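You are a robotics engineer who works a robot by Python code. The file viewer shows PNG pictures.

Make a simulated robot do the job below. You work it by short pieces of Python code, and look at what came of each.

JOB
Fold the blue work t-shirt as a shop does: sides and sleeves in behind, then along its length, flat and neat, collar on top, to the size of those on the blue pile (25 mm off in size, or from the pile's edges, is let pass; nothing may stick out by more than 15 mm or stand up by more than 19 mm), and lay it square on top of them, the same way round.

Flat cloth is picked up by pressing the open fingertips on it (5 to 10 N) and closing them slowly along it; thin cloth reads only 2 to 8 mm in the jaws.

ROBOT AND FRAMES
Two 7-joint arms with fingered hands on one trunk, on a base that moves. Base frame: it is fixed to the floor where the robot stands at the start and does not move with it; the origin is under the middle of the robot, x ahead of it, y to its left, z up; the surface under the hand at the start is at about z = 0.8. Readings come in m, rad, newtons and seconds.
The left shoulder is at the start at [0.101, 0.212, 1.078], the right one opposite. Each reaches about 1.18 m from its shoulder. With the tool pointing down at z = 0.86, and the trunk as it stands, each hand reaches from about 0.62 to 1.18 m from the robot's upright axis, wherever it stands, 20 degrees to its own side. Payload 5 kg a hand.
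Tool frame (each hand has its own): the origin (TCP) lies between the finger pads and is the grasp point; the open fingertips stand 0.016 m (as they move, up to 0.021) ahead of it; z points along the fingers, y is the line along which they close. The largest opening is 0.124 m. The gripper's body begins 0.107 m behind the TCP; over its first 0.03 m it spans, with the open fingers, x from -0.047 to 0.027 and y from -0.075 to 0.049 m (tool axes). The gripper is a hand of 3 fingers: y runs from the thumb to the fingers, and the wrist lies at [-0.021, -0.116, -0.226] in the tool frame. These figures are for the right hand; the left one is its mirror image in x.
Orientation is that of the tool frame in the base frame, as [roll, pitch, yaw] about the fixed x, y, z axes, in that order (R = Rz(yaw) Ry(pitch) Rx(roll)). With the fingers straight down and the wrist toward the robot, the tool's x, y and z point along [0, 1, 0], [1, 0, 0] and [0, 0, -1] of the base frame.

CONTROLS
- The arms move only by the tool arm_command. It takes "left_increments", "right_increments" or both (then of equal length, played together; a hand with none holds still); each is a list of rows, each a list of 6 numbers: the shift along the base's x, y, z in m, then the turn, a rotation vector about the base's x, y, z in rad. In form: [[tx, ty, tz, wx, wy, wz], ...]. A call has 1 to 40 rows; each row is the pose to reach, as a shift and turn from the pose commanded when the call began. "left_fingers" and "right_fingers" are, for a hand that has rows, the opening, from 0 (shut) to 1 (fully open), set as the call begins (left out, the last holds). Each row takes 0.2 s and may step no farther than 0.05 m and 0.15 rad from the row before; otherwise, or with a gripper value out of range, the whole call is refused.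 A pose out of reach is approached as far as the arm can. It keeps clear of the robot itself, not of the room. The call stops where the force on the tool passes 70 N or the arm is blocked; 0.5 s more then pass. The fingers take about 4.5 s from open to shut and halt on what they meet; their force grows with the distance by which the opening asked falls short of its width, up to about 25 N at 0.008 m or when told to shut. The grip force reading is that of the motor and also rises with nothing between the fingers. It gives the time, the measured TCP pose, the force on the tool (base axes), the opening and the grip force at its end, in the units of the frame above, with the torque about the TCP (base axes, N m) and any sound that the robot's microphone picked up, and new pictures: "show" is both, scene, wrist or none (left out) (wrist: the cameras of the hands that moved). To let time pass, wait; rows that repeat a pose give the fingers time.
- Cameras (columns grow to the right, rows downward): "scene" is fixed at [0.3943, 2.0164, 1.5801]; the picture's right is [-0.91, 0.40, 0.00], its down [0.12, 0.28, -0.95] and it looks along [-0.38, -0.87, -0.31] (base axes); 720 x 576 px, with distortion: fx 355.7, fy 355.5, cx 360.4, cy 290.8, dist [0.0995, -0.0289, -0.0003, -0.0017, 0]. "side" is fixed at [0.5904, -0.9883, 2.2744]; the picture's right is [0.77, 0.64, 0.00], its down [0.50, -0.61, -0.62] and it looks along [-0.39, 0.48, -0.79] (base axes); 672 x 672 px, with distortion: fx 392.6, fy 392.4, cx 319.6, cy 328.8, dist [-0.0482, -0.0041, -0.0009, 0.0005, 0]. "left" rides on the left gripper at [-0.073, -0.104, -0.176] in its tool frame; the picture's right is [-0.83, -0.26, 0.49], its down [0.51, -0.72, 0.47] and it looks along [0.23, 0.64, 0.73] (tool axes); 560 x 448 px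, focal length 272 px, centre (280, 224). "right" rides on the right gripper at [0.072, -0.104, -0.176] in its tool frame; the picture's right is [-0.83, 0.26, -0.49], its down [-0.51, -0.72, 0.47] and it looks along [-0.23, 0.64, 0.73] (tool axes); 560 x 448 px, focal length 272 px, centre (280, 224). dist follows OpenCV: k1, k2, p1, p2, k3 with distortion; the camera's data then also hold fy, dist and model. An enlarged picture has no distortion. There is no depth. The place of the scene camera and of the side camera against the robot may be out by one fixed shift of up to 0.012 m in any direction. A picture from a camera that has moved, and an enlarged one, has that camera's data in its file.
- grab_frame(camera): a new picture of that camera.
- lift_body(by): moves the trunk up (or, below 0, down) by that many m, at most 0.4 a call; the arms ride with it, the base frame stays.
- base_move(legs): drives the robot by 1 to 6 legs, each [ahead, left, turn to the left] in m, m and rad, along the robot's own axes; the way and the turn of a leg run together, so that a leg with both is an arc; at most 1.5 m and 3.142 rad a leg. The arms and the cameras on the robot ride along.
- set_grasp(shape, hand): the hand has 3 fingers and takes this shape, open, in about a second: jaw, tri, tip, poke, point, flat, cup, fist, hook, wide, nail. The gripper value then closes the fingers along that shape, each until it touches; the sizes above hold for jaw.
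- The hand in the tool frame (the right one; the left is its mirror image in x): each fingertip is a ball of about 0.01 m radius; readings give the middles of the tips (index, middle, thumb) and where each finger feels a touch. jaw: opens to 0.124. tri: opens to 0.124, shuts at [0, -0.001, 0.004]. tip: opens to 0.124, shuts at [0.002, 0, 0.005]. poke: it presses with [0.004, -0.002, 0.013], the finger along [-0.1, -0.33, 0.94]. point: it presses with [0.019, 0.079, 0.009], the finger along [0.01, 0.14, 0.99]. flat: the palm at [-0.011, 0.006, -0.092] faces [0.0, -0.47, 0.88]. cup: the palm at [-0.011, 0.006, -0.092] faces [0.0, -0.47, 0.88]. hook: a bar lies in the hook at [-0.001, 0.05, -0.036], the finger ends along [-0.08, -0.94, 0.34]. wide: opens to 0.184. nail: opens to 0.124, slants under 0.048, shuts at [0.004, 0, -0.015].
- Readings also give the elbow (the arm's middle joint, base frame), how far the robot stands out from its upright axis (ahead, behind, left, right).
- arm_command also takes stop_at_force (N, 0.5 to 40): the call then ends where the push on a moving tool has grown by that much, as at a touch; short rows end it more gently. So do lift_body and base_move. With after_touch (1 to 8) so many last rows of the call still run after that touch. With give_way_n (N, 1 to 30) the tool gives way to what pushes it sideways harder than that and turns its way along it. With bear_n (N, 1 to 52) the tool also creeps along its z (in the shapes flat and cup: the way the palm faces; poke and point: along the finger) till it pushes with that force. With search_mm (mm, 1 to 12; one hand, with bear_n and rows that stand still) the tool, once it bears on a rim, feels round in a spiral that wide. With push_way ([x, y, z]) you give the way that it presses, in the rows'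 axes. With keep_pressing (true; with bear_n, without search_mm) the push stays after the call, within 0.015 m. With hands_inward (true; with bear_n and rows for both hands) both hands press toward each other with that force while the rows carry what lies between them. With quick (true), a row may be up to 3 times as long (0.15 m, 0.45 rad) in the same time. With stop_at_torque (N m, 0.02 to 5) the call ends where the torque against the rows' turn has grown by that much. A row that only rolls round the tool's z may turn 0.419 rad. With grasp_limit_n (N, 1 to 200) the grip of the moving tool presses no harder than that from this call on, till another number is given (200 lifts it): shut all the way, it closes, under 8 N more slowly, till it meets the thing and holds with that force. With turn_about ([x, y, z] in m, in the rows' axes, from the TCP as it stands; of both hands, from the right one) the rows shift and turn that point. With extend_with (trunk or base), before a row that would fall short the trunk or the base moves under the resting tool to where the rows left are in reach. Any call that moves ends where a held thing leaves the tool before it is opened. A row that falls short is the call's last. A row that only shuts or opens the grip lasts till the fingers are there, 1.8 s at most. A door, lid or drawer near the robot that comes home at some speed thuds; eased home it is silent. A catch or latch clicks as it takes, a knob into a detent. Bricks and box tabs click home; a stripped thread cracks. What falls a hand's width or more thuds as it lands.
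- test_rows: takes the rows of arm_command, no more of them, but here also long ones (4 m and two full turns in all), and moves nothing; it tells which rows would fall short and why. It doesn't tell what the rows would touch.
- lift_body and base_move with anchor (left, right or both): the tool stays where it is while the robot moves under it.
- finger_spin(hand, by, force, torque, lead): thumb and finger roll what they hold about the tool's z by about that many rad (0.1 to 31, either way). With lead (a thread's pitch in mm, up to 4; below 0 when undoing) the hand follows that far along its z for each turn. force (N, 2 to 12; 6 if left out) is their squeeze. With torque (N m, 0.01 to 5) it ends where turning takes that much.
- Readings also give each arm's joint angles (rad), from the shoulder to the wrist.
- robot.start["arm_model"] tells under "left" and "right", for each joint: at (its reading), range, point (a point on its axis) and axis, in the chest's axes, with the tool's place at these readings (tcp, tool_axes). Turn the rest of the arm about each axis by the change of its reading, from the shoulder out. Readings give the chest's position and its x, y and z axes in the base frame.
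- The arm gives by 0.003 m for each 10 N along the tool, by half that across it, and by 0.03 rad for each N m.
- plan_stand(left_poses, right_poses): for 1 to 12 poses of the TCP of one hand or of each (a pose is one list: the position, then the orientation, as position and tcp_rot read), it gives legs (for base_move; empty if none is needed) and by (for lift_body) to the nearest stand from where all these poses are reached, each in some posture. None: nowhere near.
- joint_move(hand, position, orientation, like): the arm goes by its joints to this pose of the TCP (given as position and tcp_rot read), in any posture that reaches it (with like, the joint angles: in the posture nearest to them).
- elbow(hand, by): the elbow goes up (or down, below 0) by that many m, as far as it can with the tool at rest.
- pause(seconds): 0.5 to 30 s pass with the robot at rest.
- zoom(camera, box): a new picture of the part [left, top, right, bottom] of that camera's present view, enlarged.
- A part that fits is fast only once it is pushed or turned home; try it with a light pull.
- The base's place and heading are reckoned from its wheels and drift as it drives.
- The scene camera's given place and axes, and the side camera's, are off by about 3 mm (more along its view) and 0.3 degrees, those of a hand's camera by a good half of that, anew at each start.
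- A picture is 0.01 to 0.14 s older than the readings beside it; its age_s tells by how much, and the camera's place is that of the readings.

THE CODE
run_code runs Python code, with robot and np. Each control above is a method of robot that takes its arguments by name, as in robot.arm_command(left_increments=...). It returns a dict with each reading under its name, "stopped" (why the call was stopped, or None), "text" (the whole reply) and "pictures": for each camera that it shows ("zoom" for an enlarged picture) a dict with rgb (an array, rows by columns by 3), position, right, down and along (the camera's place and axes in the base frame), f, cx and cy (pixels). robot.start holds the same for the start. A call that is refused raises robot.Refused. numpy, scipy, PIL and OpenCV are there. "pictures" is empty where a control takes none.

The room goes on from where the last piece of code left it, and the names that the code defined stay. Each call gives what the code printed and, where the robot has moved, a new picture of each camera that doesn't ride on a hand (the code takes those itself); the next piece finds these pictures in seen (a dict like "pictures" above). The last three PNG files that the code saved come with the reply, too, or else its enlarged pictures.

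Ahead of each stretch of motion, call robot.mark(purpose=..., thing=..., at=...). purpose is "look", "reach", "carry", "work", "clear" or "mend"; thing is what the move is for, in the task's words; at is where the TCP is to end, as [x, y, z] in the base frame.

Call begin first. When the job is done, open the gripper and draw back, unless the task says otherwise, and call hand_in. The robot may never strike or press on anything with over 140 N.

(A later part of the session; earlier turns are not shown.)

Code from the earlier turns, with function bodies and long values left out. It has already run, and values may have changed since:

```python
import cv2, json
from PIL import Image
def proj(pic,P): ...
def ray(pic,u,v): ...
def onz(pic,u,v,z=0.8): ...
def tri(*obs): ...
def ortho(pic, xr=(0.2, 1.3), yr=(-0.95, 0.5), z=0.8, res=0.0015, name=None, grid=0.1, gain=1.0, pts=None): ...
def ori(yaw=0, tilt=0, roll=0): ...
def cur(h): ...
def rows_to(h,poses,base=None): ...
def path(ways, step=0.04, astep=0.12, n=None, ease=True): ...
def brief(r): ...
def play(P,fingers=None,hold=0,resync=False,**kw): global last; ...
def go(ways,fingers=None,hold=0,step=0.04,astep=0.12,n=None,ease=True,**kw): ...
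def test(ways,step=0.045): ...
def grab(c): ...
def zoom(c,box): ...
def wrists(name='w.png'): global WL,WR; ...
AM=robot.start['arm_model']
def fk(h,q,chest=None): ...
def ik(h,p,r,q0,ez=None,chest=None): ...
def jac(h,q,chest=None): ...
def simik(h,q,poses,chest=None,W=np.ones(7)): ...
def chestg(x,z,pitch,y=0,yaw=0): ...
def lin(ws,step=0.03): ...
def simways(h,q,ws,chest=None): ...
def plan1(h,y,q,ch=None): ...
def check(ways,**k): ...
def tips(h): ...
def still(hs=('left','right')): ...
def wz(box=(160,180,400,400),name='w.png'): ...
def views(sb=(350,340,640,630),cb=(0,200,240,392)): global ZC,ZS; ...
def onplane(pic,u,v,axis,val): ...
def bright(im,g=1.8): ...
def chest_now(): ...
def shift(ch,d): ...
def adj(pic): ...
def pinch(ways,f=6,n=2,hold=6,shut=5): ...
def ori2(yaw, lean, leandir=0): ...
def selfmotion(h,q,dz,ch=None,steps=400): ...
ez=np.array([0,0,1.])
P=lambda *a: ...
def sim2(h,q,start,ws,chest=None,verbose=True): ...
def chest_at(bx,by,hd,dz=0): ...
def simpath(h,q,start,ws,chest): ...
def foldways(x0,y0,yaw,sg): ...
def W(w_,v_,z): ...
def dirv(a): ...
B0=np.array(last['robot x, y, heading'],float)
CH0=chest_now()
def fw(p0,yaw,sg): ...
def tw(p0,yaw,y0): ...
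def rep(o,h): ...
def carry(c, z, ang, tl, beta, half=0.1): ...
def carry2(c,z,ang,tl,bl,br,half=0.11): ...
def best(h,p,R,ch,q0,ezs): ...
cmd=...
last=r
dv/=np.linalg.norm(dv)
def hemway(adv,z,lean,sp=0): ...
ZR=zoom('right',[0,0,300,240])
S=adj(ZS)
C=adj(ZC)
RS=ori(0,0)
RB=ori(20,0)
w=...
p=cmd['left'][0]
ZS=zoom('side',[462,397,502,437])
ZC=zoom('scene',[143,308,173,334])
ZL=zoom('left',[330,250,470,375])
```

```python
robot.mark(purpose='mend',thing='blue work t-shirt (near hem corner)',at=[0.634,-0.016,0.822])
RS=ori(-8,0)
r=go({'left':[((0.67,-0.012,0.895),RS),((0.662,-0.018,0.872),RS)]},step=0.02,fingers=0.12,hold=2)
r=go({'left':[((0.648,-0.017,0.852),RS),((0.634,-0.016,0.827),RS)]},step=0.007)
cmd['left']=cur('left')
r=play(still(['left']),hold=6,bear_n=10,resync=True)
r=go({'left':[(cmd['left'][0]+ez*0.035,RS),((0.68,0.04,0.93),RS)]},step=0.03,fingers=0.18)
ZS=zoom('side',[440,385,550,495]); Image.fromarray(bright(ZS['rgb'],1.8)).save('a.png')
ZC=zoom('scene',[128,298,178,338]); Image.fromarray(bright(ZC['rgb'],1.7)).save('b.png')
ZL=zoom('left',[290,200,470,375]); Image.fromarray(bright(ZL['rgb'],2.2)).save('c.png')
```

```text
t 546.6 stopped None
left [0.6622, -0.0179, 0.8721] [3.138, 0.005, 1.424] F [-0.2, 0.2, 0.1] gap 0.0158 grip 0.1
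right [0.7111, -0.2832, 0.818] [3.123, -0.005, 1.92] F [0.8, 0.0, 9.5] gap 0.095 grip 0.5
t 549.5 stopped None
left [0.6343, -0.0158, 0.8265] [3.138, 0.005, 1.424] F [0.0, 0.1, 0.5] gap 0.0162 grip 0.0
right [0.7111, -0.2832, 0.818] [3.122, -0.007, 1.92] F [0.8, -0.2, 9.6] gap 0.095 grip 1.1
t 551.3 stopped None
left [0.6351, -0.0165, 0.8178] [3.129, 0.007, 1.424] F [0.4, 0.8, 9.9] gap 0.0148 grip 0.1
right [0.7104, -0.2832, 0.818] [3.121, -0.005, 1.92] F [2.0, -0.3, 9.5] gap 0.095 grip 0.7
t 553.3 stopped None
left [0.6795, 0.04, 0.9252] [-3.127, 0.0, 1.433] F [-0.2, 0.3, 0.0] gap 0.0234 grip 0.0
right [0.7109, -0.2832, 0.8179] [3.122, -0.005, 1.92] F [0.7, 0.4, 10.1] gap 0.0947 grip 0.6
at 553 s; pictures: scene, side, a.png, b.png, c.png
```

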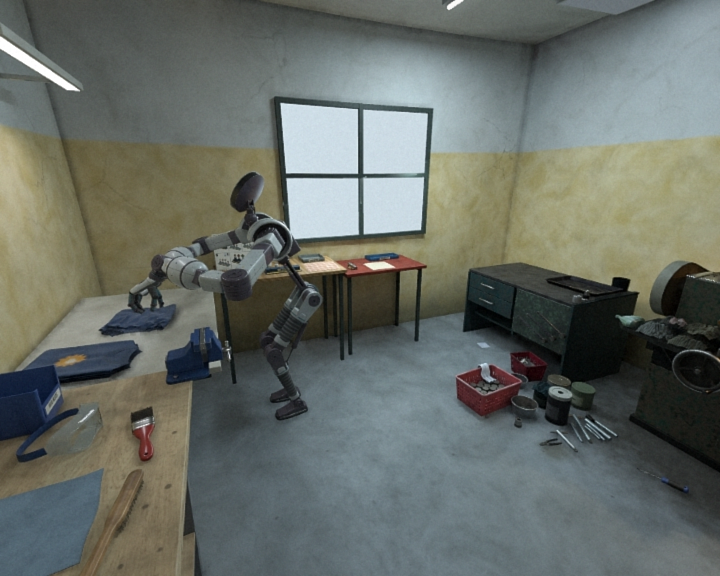

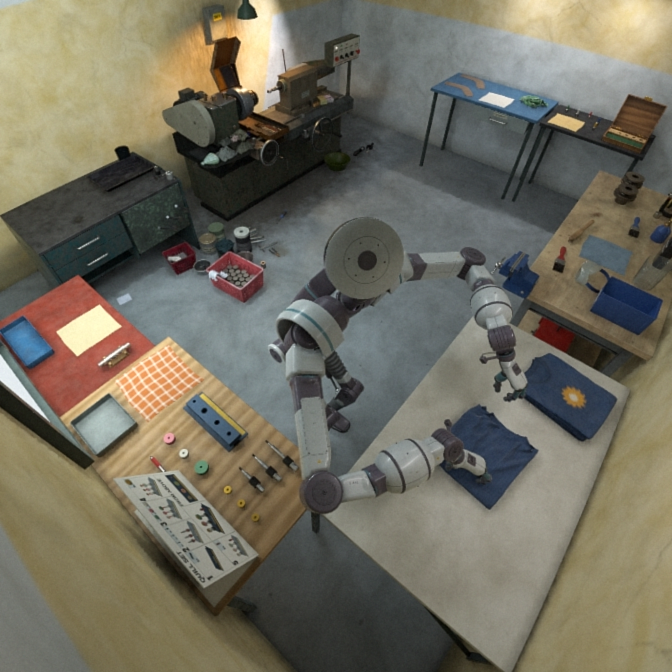

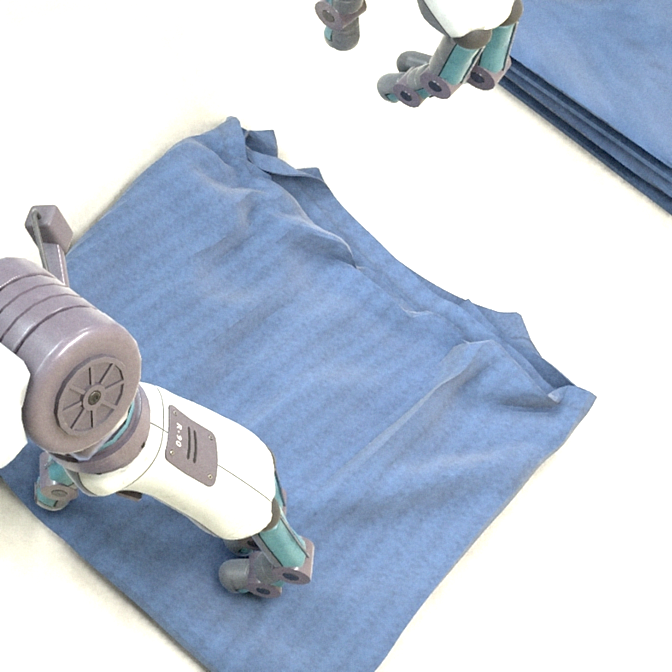

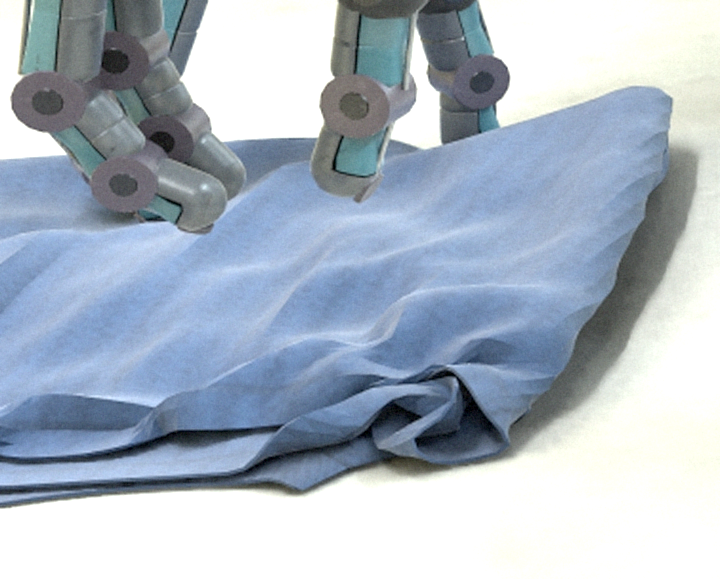

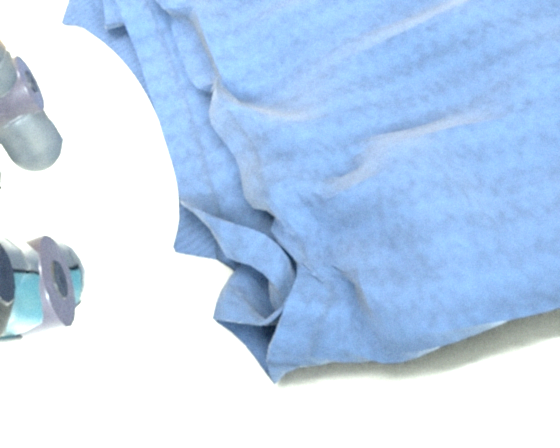

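```python
S=grab('side'); C=grab('scene')
views((410,370,570,530),(96,285,180,345))
Image.fromarray(np.hstack([S['rgb'][:576],C['rgb']])).save('c.png')
print(cur('left'),cur('right'))
print(last['left_joint angles'],last['right_joint angles'],last['left_elbow'],last['right_elbow'])
print(AM['left']['range'])
print([k for k in last.keys()])
```

```text
(array([0.6795, 0.04  , 0.9252]), Rotation.from_matrix(array([[ 0.13736067,  0.99041564, -0.01445382],
                            [ 0.9905211 , -0.13734604,  0.00200439],
                            [ 0.        , -0.01459214, -0.99989353]]))) (array([ 0.7109, -0.2832,  0.8179]), Rotation.from_matrix(array([[-0.34214537,  0.93949864,  0.01669856],
                            [ 0.93963373,  0.34199194,  0.0114005 ],
                            [ 0.00499998,  0.01959116, -0.99979557]])))
[1.571, 1.072, -1.129, 2.1, 0.895, -1.255, 0.873] [1.667, 0.806, -1.464, 1.944, 0.721, -1.056, 0.951] [0.2898, 0.4171, 1.11] [0.392, -0.7311, 1.084]
[[-1.15192, 2.96706], [-0.40143, 2.56563], [-2.56563, 2.56563], [0.03491, 2.51327], [-2.86234, 2.86234], [-2.00713, 2.00713], [-3.00197, 3.00197]]
['stopped', 'text', 'clock', 'left_position', 'left_tcp_rot', 'left_contact_force', 'left_torque', 'left_finger_gap', 'left_grip_force', 'left_shape', 'left_fingertips', 'left_joint angles', 'left_elbow', 'right_position', 'right_tcp_rot', 'right_contact_force', 'right_still pressing with', 'right_torque', 'right_finger_gap', 'right_grip_force', 'right_shape', 'right_fingertips', 'right_joint angles', 'right_elbow', "left joints allow a turn about the tool's z of", 'trunk travel left (down, up)', 'robot x, y, heading', 'stands out', 'chest position', 'chest axes', 'stops so far', 'pictures']
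at 553 s; pictures: a.png, b.png, c.png
```

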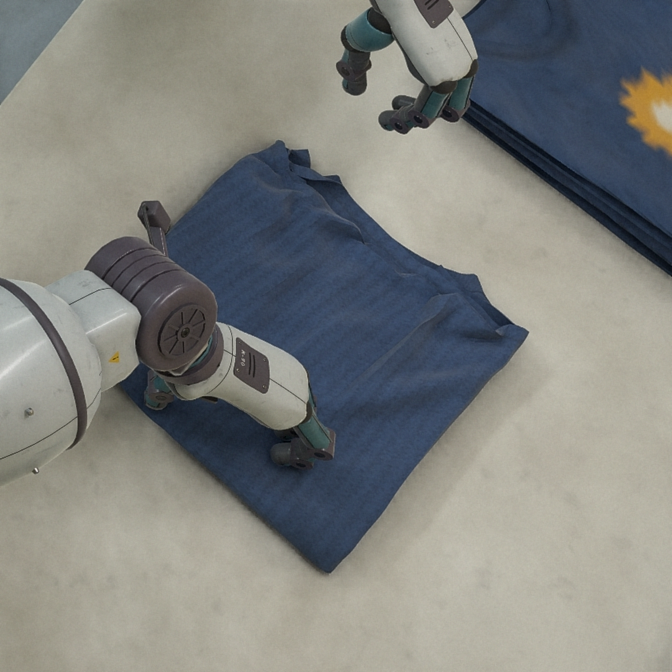

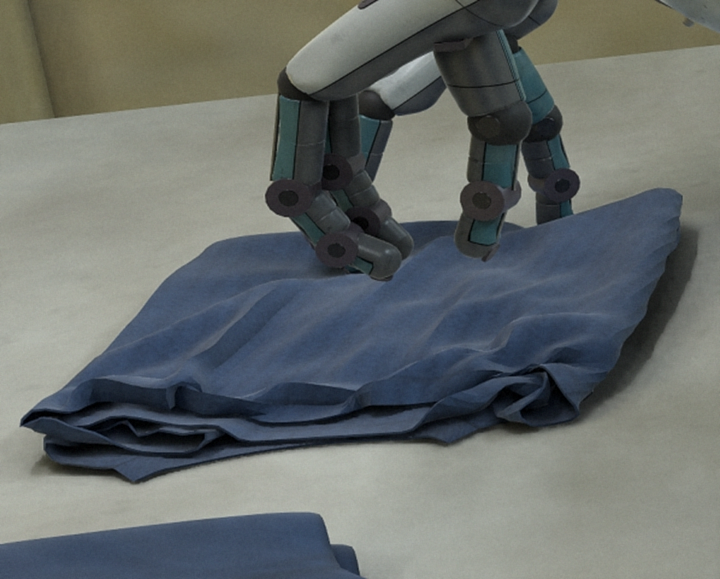

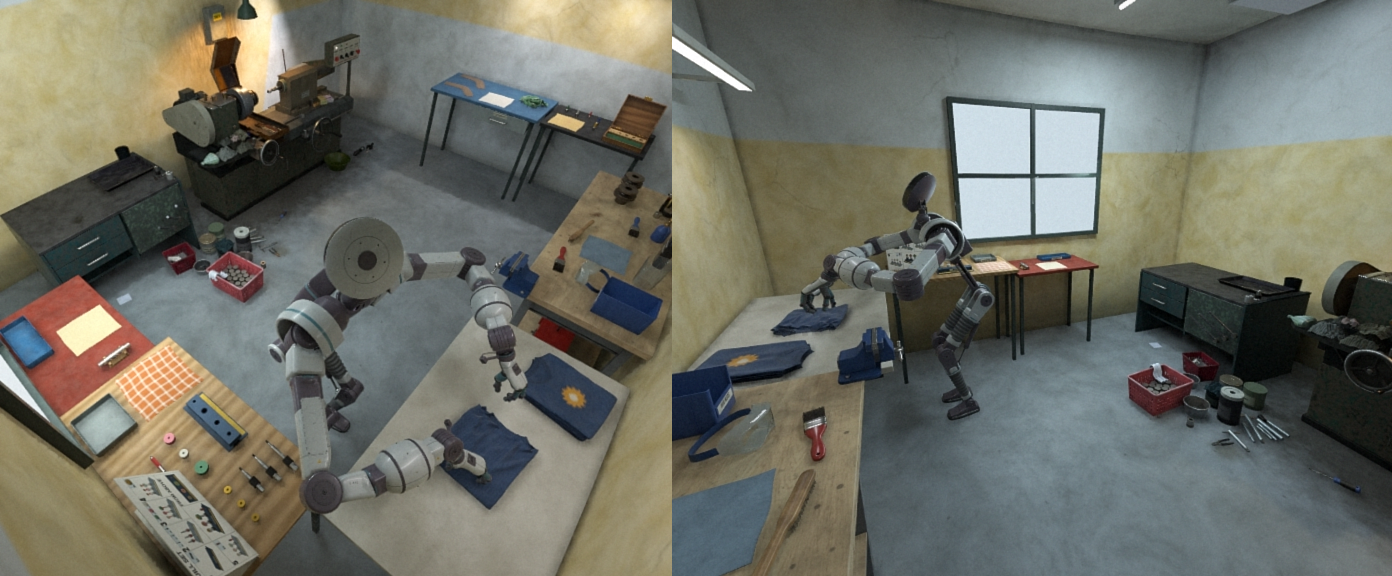

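```python
import os,glob,time
print(os.getcwd())
for f in sorted(glob.glob('*.png'),key=os.path.getmtime): print(f,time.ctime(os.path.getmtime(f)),Image.open(f).size)
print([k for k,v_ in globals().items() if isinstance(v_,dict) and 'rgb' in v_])
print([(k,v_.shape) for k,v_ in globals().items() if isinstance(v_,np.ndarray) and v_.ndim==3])
```

```text
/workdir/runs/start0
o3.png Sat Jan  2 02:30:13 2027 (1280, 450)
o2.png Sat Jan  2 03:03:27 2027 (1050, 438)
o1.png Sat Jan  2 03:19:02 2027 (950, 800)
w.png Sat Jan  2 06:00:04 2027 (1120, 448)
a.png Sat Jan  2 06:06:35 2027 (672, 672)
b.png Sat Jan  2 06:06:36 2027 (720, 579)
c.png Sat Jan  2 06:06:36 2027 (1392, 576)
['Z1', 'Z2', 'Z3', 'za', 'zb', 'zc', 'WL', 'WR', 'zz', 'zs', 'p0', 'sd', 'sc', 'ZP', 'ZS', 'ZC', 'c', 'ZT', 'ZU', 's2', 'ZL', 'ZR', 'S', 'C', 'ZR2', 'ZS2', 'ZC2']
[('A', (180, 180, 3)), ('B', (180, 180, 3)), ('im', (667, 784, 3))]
at 553 s; pictures: none, as the robot has not moved
```

```python
names=['Z1','Z2','Z3','za','zb','zc','zz','zs','ZP','ZT','ZU','s2','ZL','ZR','ZR2','ZS2','ZC2','c']
th=[]
for n in names:
    im_=cv2.resize(globals()[n]['rgb'],(330,300)).copy(); cv2.putText(im_,n,(5,20),0,0.7,(255,0,0),2); th.append(im_)
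Image.fromarray(np.vstack([np.hstack(th[i*6:(i+1)*6]) for i in range(3)])).save('m.png')
```

```text
at 553 s; pictures: m.png
```

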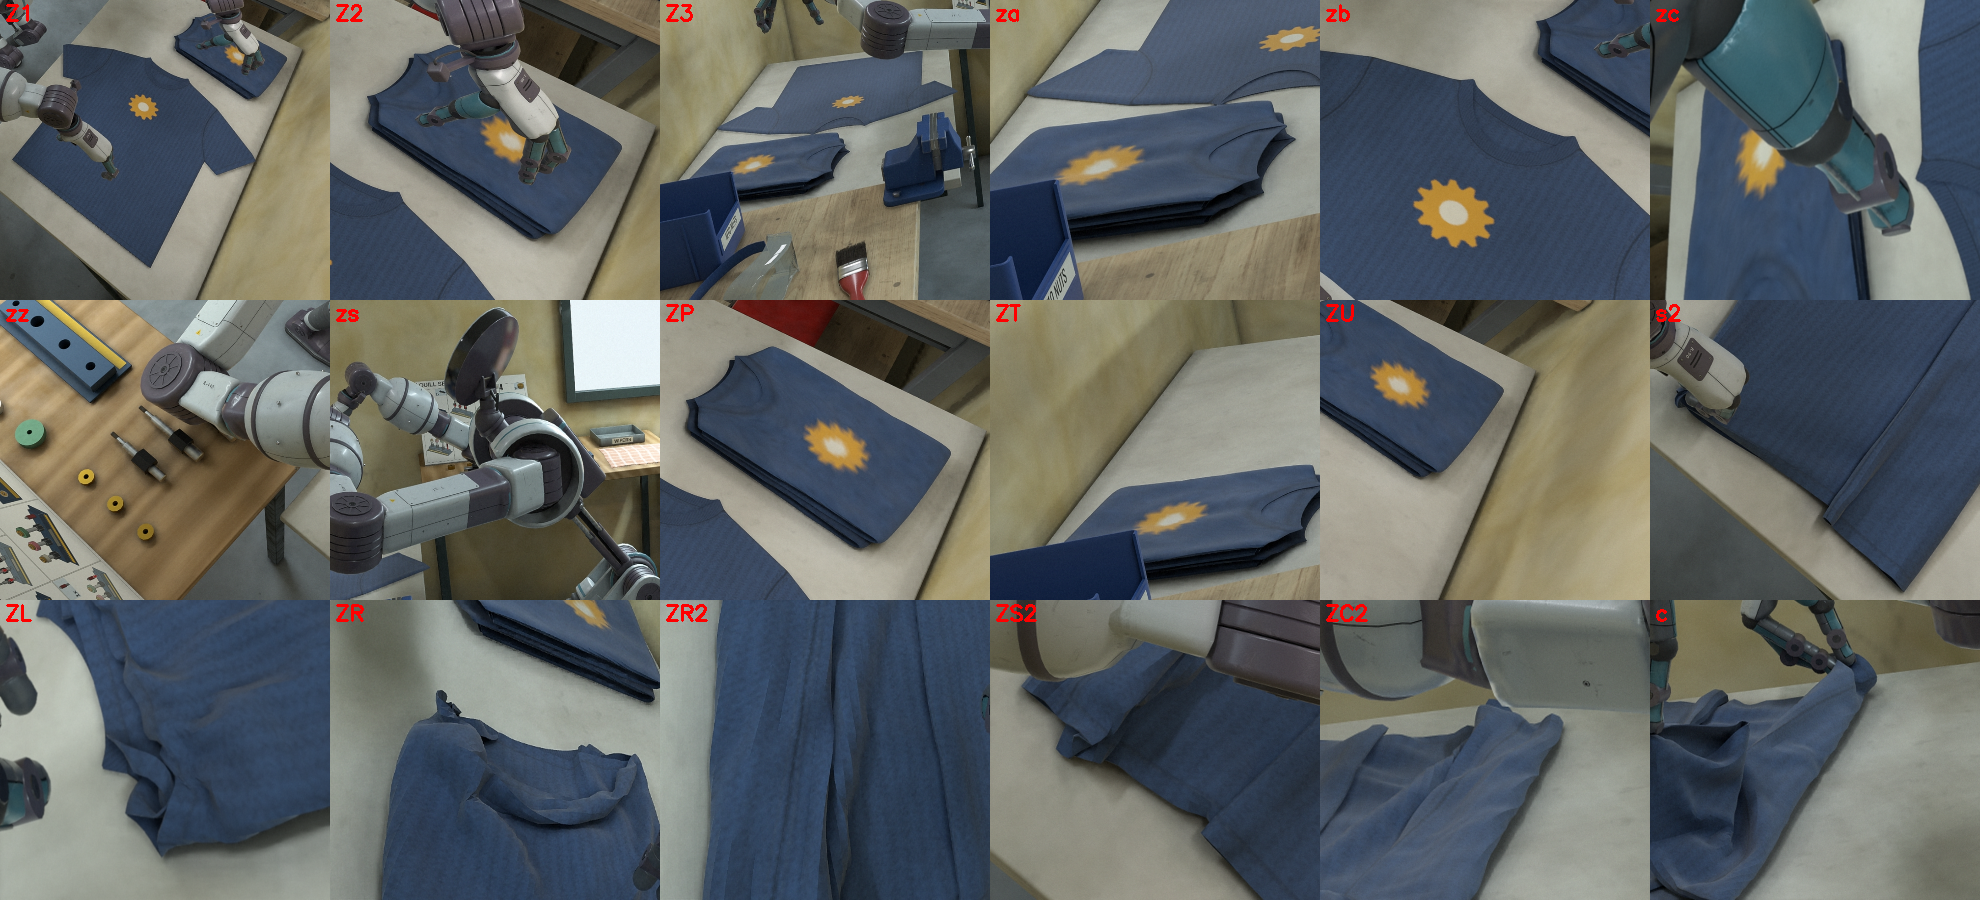

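```python
ortho(adj(ZS),(0.5,0.95),(-0.42,0.1),z=0.82,res=0.0007,name='o1.png',grid=0.05,gain=1.4)
print(last['chest position'],last['chest axes'],last['stands out'],last['robot x, y, heading'],CH0,B0)
```

```text
[0.0414, -0.2004, 1.2299] [[0.878, 0.0035, -0.4787], [-0.0041, 1.0, -0.0001], [0.4787, 0.0021, 0.878]] [0.82, 0.27, 0.71, 0.61] [-0.0149, -0.2036, 0.007] (array([-0.0726, -0.1427,  1.23  ]), array([[ 8.778e-01,  6.900e-03,  4.790e-01],
       [-5.900e-03,  1.000e+00, -3.600e-03],
       [-4.790e-01,  3.000e-04,  8.778e-01]])) [-0.1325 -0.1412 -0.008 ]
at 553 s; pictures: o1.png
```

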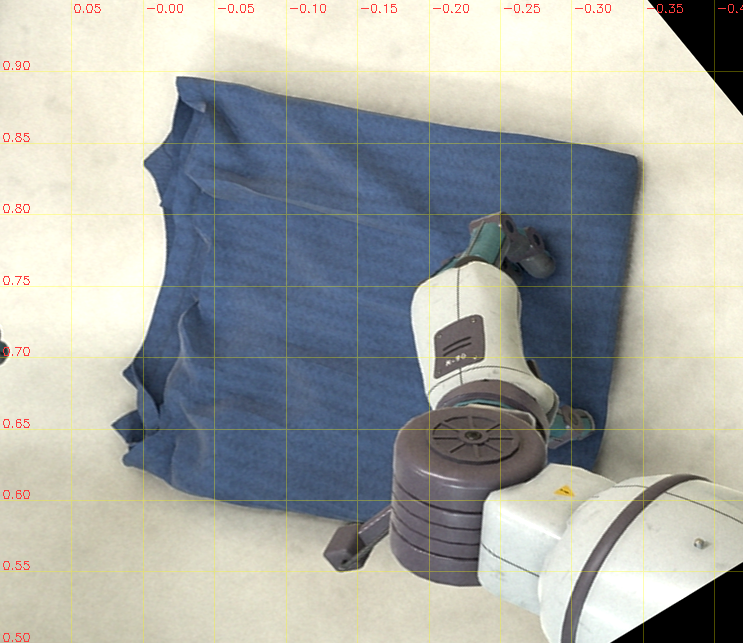

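```python
qL=np.array(last['left_joint angles']); qR=np.array(last['right_joint angles'])
rgL=np.array(AM['left']['range'])
for yaw in (36,46,56,66):
  for ezz in (1.15,1.2,1.25,1.3,1.35):
    q,ep,er,pts=ik('left',P(0.605,-0.305,0.816),ori(yaw),np.array([1.5,1.0,-0.5,1.8,0,-1.5,0.5]),ez=ezz)
    print(yaw,ezz,q.round(2),round(ep,4),round(er,3),pts[3].round(2),pts[5].round(2),np.minimum(q-rgL[:,0],rgL[:,1]-q).min().round(2))
print('right')
q=sim2('right',qR,cur('right'),[((0.711,-0.283,0.87),ori(20)),((0.80,-0.335,0.88),ori(96)),((0.80,-0.335,0.816),ori(96))])
```

```text
36 1.15 [ 1.94  0.2  -1.83  1.88  0.9  -1.8   2.35] 0.0 0.0 [0.53 0.07 1.15] [ 0.5  -0.36  1.04] 0.2
36 1.2 [ 2.05  0.16 -1.95  1.88  1.   -1.7   2.43] 0.0 0.0 [0.54 0.06 1.2 ] [ 0.5  -0.36  1.04] 0.31
36 1.25 [ 2.17  0.11 -2.06  1.88  1.09 -1.59  2.49] 0.0 0.0 [0.54 0.03 1.25] [ 0.5  -0.36  1.04] 0.42
36 1.3 [ 2.28  0.04 -2.18  1.88  1.18 -1.46  2.55] 0.0 0.0 [0.53 0.   1.3 ] [ 0.5  -0.36  1.04] 0.39
36 1.35 [ 2.39 -0.05 -2.29  1.88  1.27 -1.31  2.61] 0.0 0.0 [ 0.52 -0.04  1.35] [ 0.5  -0.36  1.04] 0.27
46 1.15 [ 1.94  0.16 -1.83  1.83  0.99 -1.86  2.49] 0.0 0.0 [0.53 0.06 1.15] [ 0.51 -0.37  1.04] 0.14
46 1.2 [ 2.05  0.12 -1.94  1.83  1.09 -1.75  2.56] 0.0 0.0 [0.54 0.04 1.2 ] [ 0.51 -0.37  1.04] 0.25
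46 1.25 [ 2.17  0.07 -2.06  1.83  1.19 -1.63  2.61] 0.0 0.0 [0.54 0.02 1.25] [ 0.51 -0.37  1.04] 0.37
46 1.3 [ 2.28  0.   -2.18  1.83  1.29 -1.5   2.66] 0.0 0.0 [ 0.53 -0.01  1.3 ] [ 0.51 -0.37  1.04] 0.34
46 1.35 [ 2.4  -0.09 -2.3   1.83  1.4  -1.34  2.7 ] 0.0 0.0 [ 0.52 -0.06  1.35] [ 0.51 -0.37  1.04] 0.27
56 1.15 [ 1.94  0.13 -1.82  1.77  1.08 -1.91  2.64] 0.0 0.0 [0.53 0.04 1.15] [ 0.52 -0.39  1.04] 0.1
56 1.2 [ 2.05  0.09 -1.94  1.77  1.19 -1.79  2.69] 0.0 0.0 [0.54 0.02 1.2 ] [ 0.52 -0.39  1.04] 0.21
56 1.25 [ 2.17  0.04 -2.06  1.77  1.3  -1.67  2.73] 0.0 0.0 [0.54 0.   1.25] [ 0.52 -0.39  1.04] 0.27
56 1.3 [ 2.28 -0.03 -2.18  1.77  1.41 -1.53  2.76] 0.0 0.0 [ 0.53 -0.03  1.3 ] [ 0.52 -0.39  1.04] 0.24
56 1.35 [ 2.4  -0.12 -2.3   1.77  1.53 -1.37  2.78] 0.0 0.0 [ 0.51 -0.07  1.35] [ 0.52 -0.39  1.04] 0.22
66 1.15 [ 1.94  0.1  -1.82  1.71  1.18 -1.94  2.78] 0.0 0.0 [0.53 0.03 1.15] [ 0.54 -0.4   1.04] 0.06
66 1.2 [ 2.05  0.07 -1.94  1.71  1.3  -1.82  2.82] 0.0 0.0 [0.54 0.01 1.2 ] [ 0.54 -0.4   1.04] 0.18
66 1.25 [ 2.17  0.02 -2.06  1.71  1.41 -1.69  2.85] 0.0 0.0 [ 0.54 -0.01  1.25] [ 0.54 -0.4   1.04] 0.15
66 1.3 [ 2.28 -0.05 -2.18  1.71  1.52 -1.55  2.86] 0.0 0.0 [ 0.53 -0.04  1.3 ] [ 0.54 -0.4   1.04] 0.14
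66 1.35 [ 2.4  -0.15 -2.32  1.71  1.66 -1.38  2.86] 0.0 0.0 [ 0.51 -0.09  1.35] [ 0.54 -0.4   1.04] 0.14
right
   r [ 0.71 -0.28  0.87] q [ 1.74  0.81 -1.44  1.97  0.82 -1.13  0.92] el [ 0.4  -0.73  1.11] minz 1.09 wr [ 0.61 -0.34  1.1 ] err 0.0
   r [ 0.8  -0.34  0.88] q [ 1.8   0.65 -1.36  1.27  1.94 -1.26 -1.17] el [ 0.45 -0.67  1.12] minz 1.11 wr [ 0.83 -0.45  1.11] err 0.0
   r [ 0.8  -0.34  0.82] q [ 1.74  0.63 -1.38  1.22  1.93 -1.21 -1.23] el [ 0.45 -0.66  1.09] minz 1.09 wr [ 0.83 -0.45  1.04] err 0.0
at 553 s; pictures: none, as the robot has not moved
```

```python
qL0,_,_,_=ik('left',P(0.605,-0.305,0.816),ori(52),np.array([2.17,0.05,-2.06,1.8,1.25,-1.65,2.7]),ez=1.27)
qR0=q.copy()
def run(ws,qL_,qR_,st,chest=None):
    a=sim2('left',qL_,st['left'],[w['left'] for w in ws],chest)
    b=sim2('right',qR_,st['right'],[w['right'] for w in ws],chest)
    return a,b,{h:(P(*ws[-1][h][0]),ws[-1][h][1]) for h in ('left','right')}
st={'left':(P(0.605,-0.305,0.816),ori(52)),'right':(P(0.80,-0.335,0.816),ori(96))}
ws=[carry2((0.705,-0.31),0.86,81,8,29,15,0.1),carry2((0.715,-0.23),0.96,81,25,29,15,0.1),carry2((0.725,-0.14),1.06,81,35,29,15,0.1),carry2((0.72,-0.06),1.15,78,38,29,15,0.1),carry2((0.70,-0.04),1.2,60,38,29,15,0.1),carry2((0.66,-0.02),1.21,25,38,29,15,0.1),carry2((0.62,0.0),1.21,-7.5,38,29,15,0.1)]
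a,b,st2=run(ws,qL0,qR0,st)
```

```text
l [ 0.61 -0.29  0.86] q [ 2.28 -0.01 -2.1   1.79  1.37 -1.72  2.66] el [ 0.53 -0.02  1.3 ] minz 1.28 wr [ 0.51 -0.4   1.07] err 0.0
   l [ 0.62 -0.21  0.96] q [ 2.45  0.01 -2.15  1.86  1.45 -1.92  2.55] el [ 0.51 -0.01  1.38] minz 1.32 wr [ 0.51 -0.38  1.13] err 0.0
   l [ 0.63 -0.12  1.06] q [ 2.63  0.12 -2.2   1.98  1.44 -2.01  2.4 ] el [0.48 0.04 1.46] minz 1.39 wr [ 0.52 -0.31  1.19] err 0.0
   l [ 0.62 -0.04  1.15] q [ 2.81  0.3  -2.23  2.13  1.36 -2.    2.23] el [0.41 0.13 1.52] minz 1.47 wr [ 0.51 -0.23  1.27] err 0.0
   l [0.61 0.01 1.2 ] q [ 2.97  0.54 -2.27  2.35  1.09 -1.82  1.97] el [0.34 0.23 1.54] minz 1.53 wr [ 0.44 -0.13  1.32] err 0.007
   l [0.62 0.07 1.21] q [ 2.97  1.19 -2.21  2.51  0.65 -1.29  1.28] el [0.2  0.45 1.37] minz 1.37 wr [0.4  0.05 1.33] err 0.009
   l [0.63 0.1  1.21] q [ 2.97  1.52 -2.2   2.32  1.15 -0.6   0.34] el [0.11 0.49 1.25] minz 1.25 wr [0.43 0.2  1.33] err 0.002
   r [ 0.8  -0.33  0.86] q [ 1.72  0.66 -1.3   1.25  2.02 -1.2  -1.28] el [ 0.44 -0.67  1.09] minz 1.09 wr [ 0.83 -0.47  1.07] err 0.0
   r [ 0.81 -0.25  0.96] q [ 1.71  0.62 -1.15  1.28  2.19 -1.13 -1.31] el [ 0.45 -0.66  1.09] minz 1.09 wr [ 0.83 -0.44  1.12] err 0.0
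   r [ 0.82 -0.16  1.06] q [ 1.75  0.51 -1.08  1.28  2.25 -1.06 -1.26] el [ 0.48 -0.62  1.1 ] minz 1.09 wr [ 0.84 -0.38  1.18] err 0.0
   r [ 0.82 -0.08  1.15] q [ 1.85  0.44 -1.1   1.33  2.21 -0.93 -1.09] el [ 0.5  -0.59  1.14] minz 1.11 wr [ 0.82 -0.31  1.26] err 0.0
   r [ 0.79 -0.09  1.2 ] q [ 2.03  0.62 -1.32  1.66  1.89 -0.53 -0.5 ] el [ 0.47 -0.66  1.21] minz 1.15 wr [ 0.72 -0.31  1.31] err 0.0
   r [ 0.7  -0.11  1.21] q [ 2.14  0.68 -1.41  2.15  0.6  -0.98  1.03] el [ 0.45 -0.68  1.25] minz 1.25 wr [ 0.52 -0.25  1.32] err 0.0
   r [ 0.61 -0.1   1.21] q [ 2.22  0.35 -1.43  2.29  0.51 -1.93  1.46] el [ 0.52 -0.54  1.29] minz 1.26 wr [ 0.38 -0.12  1.32] err 0.0
at 553 s; pictures: none, as the robot has not moved
```

```python
print(robot.start['chest position'],robot.start['chest axes'],robot.start['trunk travel left (down, up)'],last['trunk travel left (down, up)'])
ch=chest_at(-0.0149,-0.2036,0.4,0.14); print(ch)
for ezz in (1.25,1.32):
    qL0,ep,er,pts=ik('left',P(0.605,-0.305,0.816),ori(52),np.array([2.0,0.05,-2.06,1.6,1.25,-1.45,2.7]),ez=ezz,chest=ch); print(qL0.round(2),ep,pts[3].round(2))
    qR1=simik('right',qR0,[(P(0.80,-0.335,0.816),ori(96))]*5,ch)[-1]; print(qR1)
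    ws=[carry2((0.705,-0.31),0.86,81,8,29,15,0.1),carry2((0.715,-0.23),0.96,81,22,29,15,0.1),carry2((0.725,-0.14),1.06,81,30,29,15,0.1),carry2((0.73,-0.06),1.15,78,32,29,15,0.1),carry2((0.72,-0.04),1.2,60,32,29,15,0.1),carry2((0.68,-0.04),1.21,25,32,29,15,0.1),carry2((0.64,-0.06),1.21,-7.5,32,29,15,0.1)]
    a,b,st2=run(ws,qL0,qR1[0],st,ch)
```

```text
[0.0847, -0.0001, 1.0904] [[0.8034, 0.0001, -0.5955], [-0.0001, 1.0, 0.0], [0.5955, 0.0001, 0.8034]] [-0.267, 0.296] [-0.415, 0.148]
(array([ 0.04501575, -0.20420248,  1.37      ]), array([[ 8.77789882e-01, -8.08153092e-03,  4.79000178e-01],
       [ 7.25077024e-03,  9.99991149e-01,  3.57618640e-03],
       [-4.79000000e-01,  3.00000000e-04,  8.77800000e-01]]))
[ 1.87  0.06 -2.06  1.64  0.99 -1.67  2.66] 8.212780168918087e-08 [0.53 0.01 1.25]
(array([ 1.59237607,  0.54061671, -1.39365021,  1.04599348,  1.91315302,
       -1.10981962, -1.40005432]), array([ 0.4493193 , -0.62858212,  1.16885288]), np.float64(4.710277376051325e-16))
   l [ 0.61 -0.29  0.86] q [ 1.93  0.02 -2.06  1.66  1.06 -1.81  2.64] el [ 0.53 -0.01  1.28] minz 1.26 wr [ 0.51 -0.4   1.07] err 0.0
   l [ 0.62 -0.21  0.96] q [ 2.09  0.07 -2.09  1.79  1.14 -2.01  2.58] el [0.54 0.02 1.35] minz 1.29 wr [ 0.52 -0.37  1.14] err 0.0
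   l [ 0.63 -0.12  1.06] q [ 2.34  0.16 -2.19  1.95  1.25 -2.01  2.53] el [0.53 0.06 1.47] minz 1.37 wr [ 0.52 -0.3   1.21] err 0.003
   l [ 0.63 -0.04  1.15] q [ 2.53  0.34 -2.23  2.12  1.2  -1.99  2.39] el [0.48 0.15 1.55] minz 1.49 wr [ 0.52 -0.22  1.29] err 0.0
   l [0.63 0.01 1.2 ] q [ 2.72  0.54 -2.32  2.33  0.92 -1.79  2.14] el [0.41 0.24 1.6 ] minz 1.56 wr [ 0.47 -0.12  1.34] err 0.0
   l [0.64 0.05 1.21] q [ 2.93  0.98 -2.57  2.48  0.39 -1.2   1.67] el [0.27 0.39 1.56] minz 1.56 wr [0.43 0.03 1.36] err 0.006
   l [0.65 0.04 1.21] q [ 2.96  1.26 -2.57  2.34  0.46 -0.47  1.06] el [0.18 0.46 1.47] minz 1.47 wr [0.47 0.14 1.36] err 0.009
   r [ 0.8  -0.33  0.86] q [ 1.58  0.58 -1.31  1.09  2.01 -1.12 -1.45] el [ 0.44 -0.65  1.17] minz 1.17 wr [ 0.83 -0.47  1.07] err 0.0
   r [ 0.81 -0.25  0.96] q [ 1.58  0.56 -1.2   1.18  2.14 -1.08 -1.45] el [ 0.45 -0.64  1.17] minz 1.17 wr [ 0.84 -0.43  1.13] err 0.0
   r [ 0.82 -0.16  1.06] q [ 1.64  0.49 -1.14  1.22  2.18 -1.03 -1.36] el [ 0.47 -0.61  1.19] minz 1.18 wr [ 0.84 -0.37  1.2 ] err 0.0
   r [ 0.83 -0.08  1.15] q [ 1.74  0.42 -1.16  1.28  2.14 -0.92 -1.18] el [ 0.5  -0.58  1.23] minz 1.2 wr [ 0.83 -0.3   1.28] err 0.0
   r [ 0.81 -0.09  1.2 ] q [ 1.89  0.59 -1.37  1.6   1.83 -0.53 -0.58] el [ 0.48 -0.65  1.29] minz 1.24 wr [ 0.75 -0.3   1.33] err 0.0
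   r [ 0.72 -0.13  1.21] q [ 1.85  0.69 -1.36  2.12  0.5  -0.95  0.92] el [ 0.45 -0.69  1.28] minz 1.28 wr [ 0.55 -0.27  1.34] err 0.0
   r [ 0.63 -0.16  1.21] q [ 1.82  0.5  -1.38  2.36  0.23 -1.86  1.31] el [ 0.49 -0.61  1.26] minz 1.26 wr [ 0.41 -0.18  1.34] err 0.0
[ 2.03 -0.05 -2.25  1.64  1.17 -1.48  2.75] 5.543206958449383e-08 [ 0.54 -0.04  1.32]
(array([ 1.59237607,  0.54061671, -1.39365021,  1.04599348,  1.91315302,
       -1.10981962, -1.40005432]), array([ 0.4493193 , -0.62858212,  1.16885288]), np.float64(4.710277376051325e-16))
   l [ 0.61 -0.29  0.86] q [ 2.1  -0.09 -2.25  1.66  1.25 -1.61  2.72] el [ 0.54 -0.06  1.35] minz 1.33 wr [ 0.51 -0.4   1.07] err 0.0
   l [ 0.62 -0.21  0.96] q [ 2.26 -0.05 -2.28  1.79  1.33 -1.79  2.66] el [ 0.53 -0.04  1.43] minz 1.37 wr [ 0.52 -0.37  1.14] err 0.0
   l [ 0.63 -0.12  1.06] q [ 2.45  0.07 -2.31  1.95  1.36 -1.87  2.58] el [0.52 0.02 1.51] minz 1.45 wr [ 0.52 -0.3   1.21] err 0.0
   l [ 0.63 -0.04  1.15] q [ 2.64  0.25 -2.35  2.12  1.29 -1.85  2.44] el [0.47 0.11 1.59] minz 1.53 wr [ 0.52 -0.22  1.29] err 0.0
   l [0.63 0.01 1.2 ] q [ 2.83  0.44 -2.45  2.33  0.99 -1.67  2.23] el [0.4  0.19 1.64] minz 1.61 wr [ 0.47 -0.12  1.34] err 0.0
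   l [0.64 0.05 1.21] q [ 2.94  0.97 -2.57  2.48  0.38 -1.2   1.68] el [0.27 0.39 1.56] minz 1.56 wr [0.43 0.03 1.36] err 0.013
   l [0.65 0.04 1.21] q [ 2.96  1.26 -2.57  2.34  0.46 -0.47  1.06] el [0.18 0.46 1.47] minz 1.47 wr [0.47 0.14 1.36] err 0.009
   r [ 0.8  -0.33  0.86] q [ 1.58  0.58 -1.31  1.09  2.01 -1.12 -1.45] el [ 0.44 -0.65  1.17] minz 1.17 wr [ 0.83 -0.47  1.07] err 0.0
   r [ 0.81 -0.25  0.96] q [ 1.58  0.56 -1.2   1.18  2.14 -1.08 -1.45] el [ 0.45 -0.64  1.17] minz 1.17 wr [ 0.84 -0.43  1.13] err 0.0
   r [ 0.82 -0.16  1.06] q [ 1.64  0.49 -1.14  1.22  2.18 -1.03 -1.36] el [ 0.47 -0.61  1.19] minz 1.18 wr [ 0.84 -0.37  1.2 ] err 0.0
   r [ 0.83 -0.08  1.15] q [ 1.74  0.42 -1.16  1.28  2.14 -0.92 -1.18] el [ 0.5  -0.58  1.23] minz 1.2 wr [ 0.83 -0.3   1.28] err 0.0
   r [ 0.81 -0.09  1.2 ] q [ 1.89  0.59 -1.37  1.6   1.83 -0.53 -0.58] el [ 0.48 -0.65  1.29] minz 1.24 wr [ 0.75 -0.3   1.33] err 0.0
   r [ 0.72 -0.13  1.21] q [ 1.85  0.69 -1.36  2.12  0.5  -0.95  0.92] el [ 0.45 -0.69  1.28] minz 1.28 wr [ 0.55 -0.27  1.34] err 0.0
   r [ 0.63 -0.16  1.21] q [ 1.82  0.5  -1.38  2.36  0.23 -1.86  1.31] el [ 0.49 -0.61  1.26] minz 1.26 wr [ 0.41 -0.18  1.34] err 0.0
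at 553 s; pictures: none, as the robot has not moved
```

```python
robot.mark(purpose='clear',thing='blue work t-shirt',at=[0.711,-0.283,0.955])
r=robot.lift_body(by=0.135); last=r; brief(r); print(r['text'][:300])
cmd={h:cur(h) for h in ('left','right')}
print(last['chest position'],last['chest axes'],last['left_elbow'],last['right_elbow'],last['left_joint angles'],last['right_joint angles'])
views((410,370,570,530),(96,285,180,345))
ortho(adj(ZS),(0.5,0.95),(-0.42,0.1),z=0.82,res=0.0007,name='o1.png',grid=0.05,gain=1.4);
```

```text
t 555.6 stopped None
left [0.6813, 0.0402, 1.0587] [-3.133, -0.002, 1.431] F [0.0, 0.0, 0.8] gap 0.0234 grip 0.0
right [0.7106, -0.2845, 0.9457] [3.141, -0.003, 1.918] F [0.2, -0.4, 0.8] gap 0.1001 grip 0.0
clock: 555.6
left_position: [0.6813, 0.0402, 1.0587]
left_tcp_rot: [-3.133, -0.002, 1.431]
left_contact_force: [0.0, 0.0, 0.8]
left_torque: [-0.01, 0.0, 0.0]
left_finger_gap: 0.0234
left_grip_force: 0.0
left_shape: jaw
left_fingertips: [[-0.009, 0.0205, 0.0051], [0.0165, 0.0206, 0.0044], [0.0, -0.02
[-0.0188, -0.2006, 1.3708] [[0.9846, 0.004, -0.175], [-0.0041, 1.0, -0.0001], [0.175, 0.0008, 0.9846]] [0.255, 0.365, 1.1691] [0.314, -0.6719, 1.1128] [1.012, 0.881, -0.796, 1.939, 0.808, -1.363, 0.661] [1.016, 0.637, -0.993, 1.761, 0.675, -1.196, 0.599]
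at 556 s; pictures: scene, side, a.png, b.png, o1.png
```

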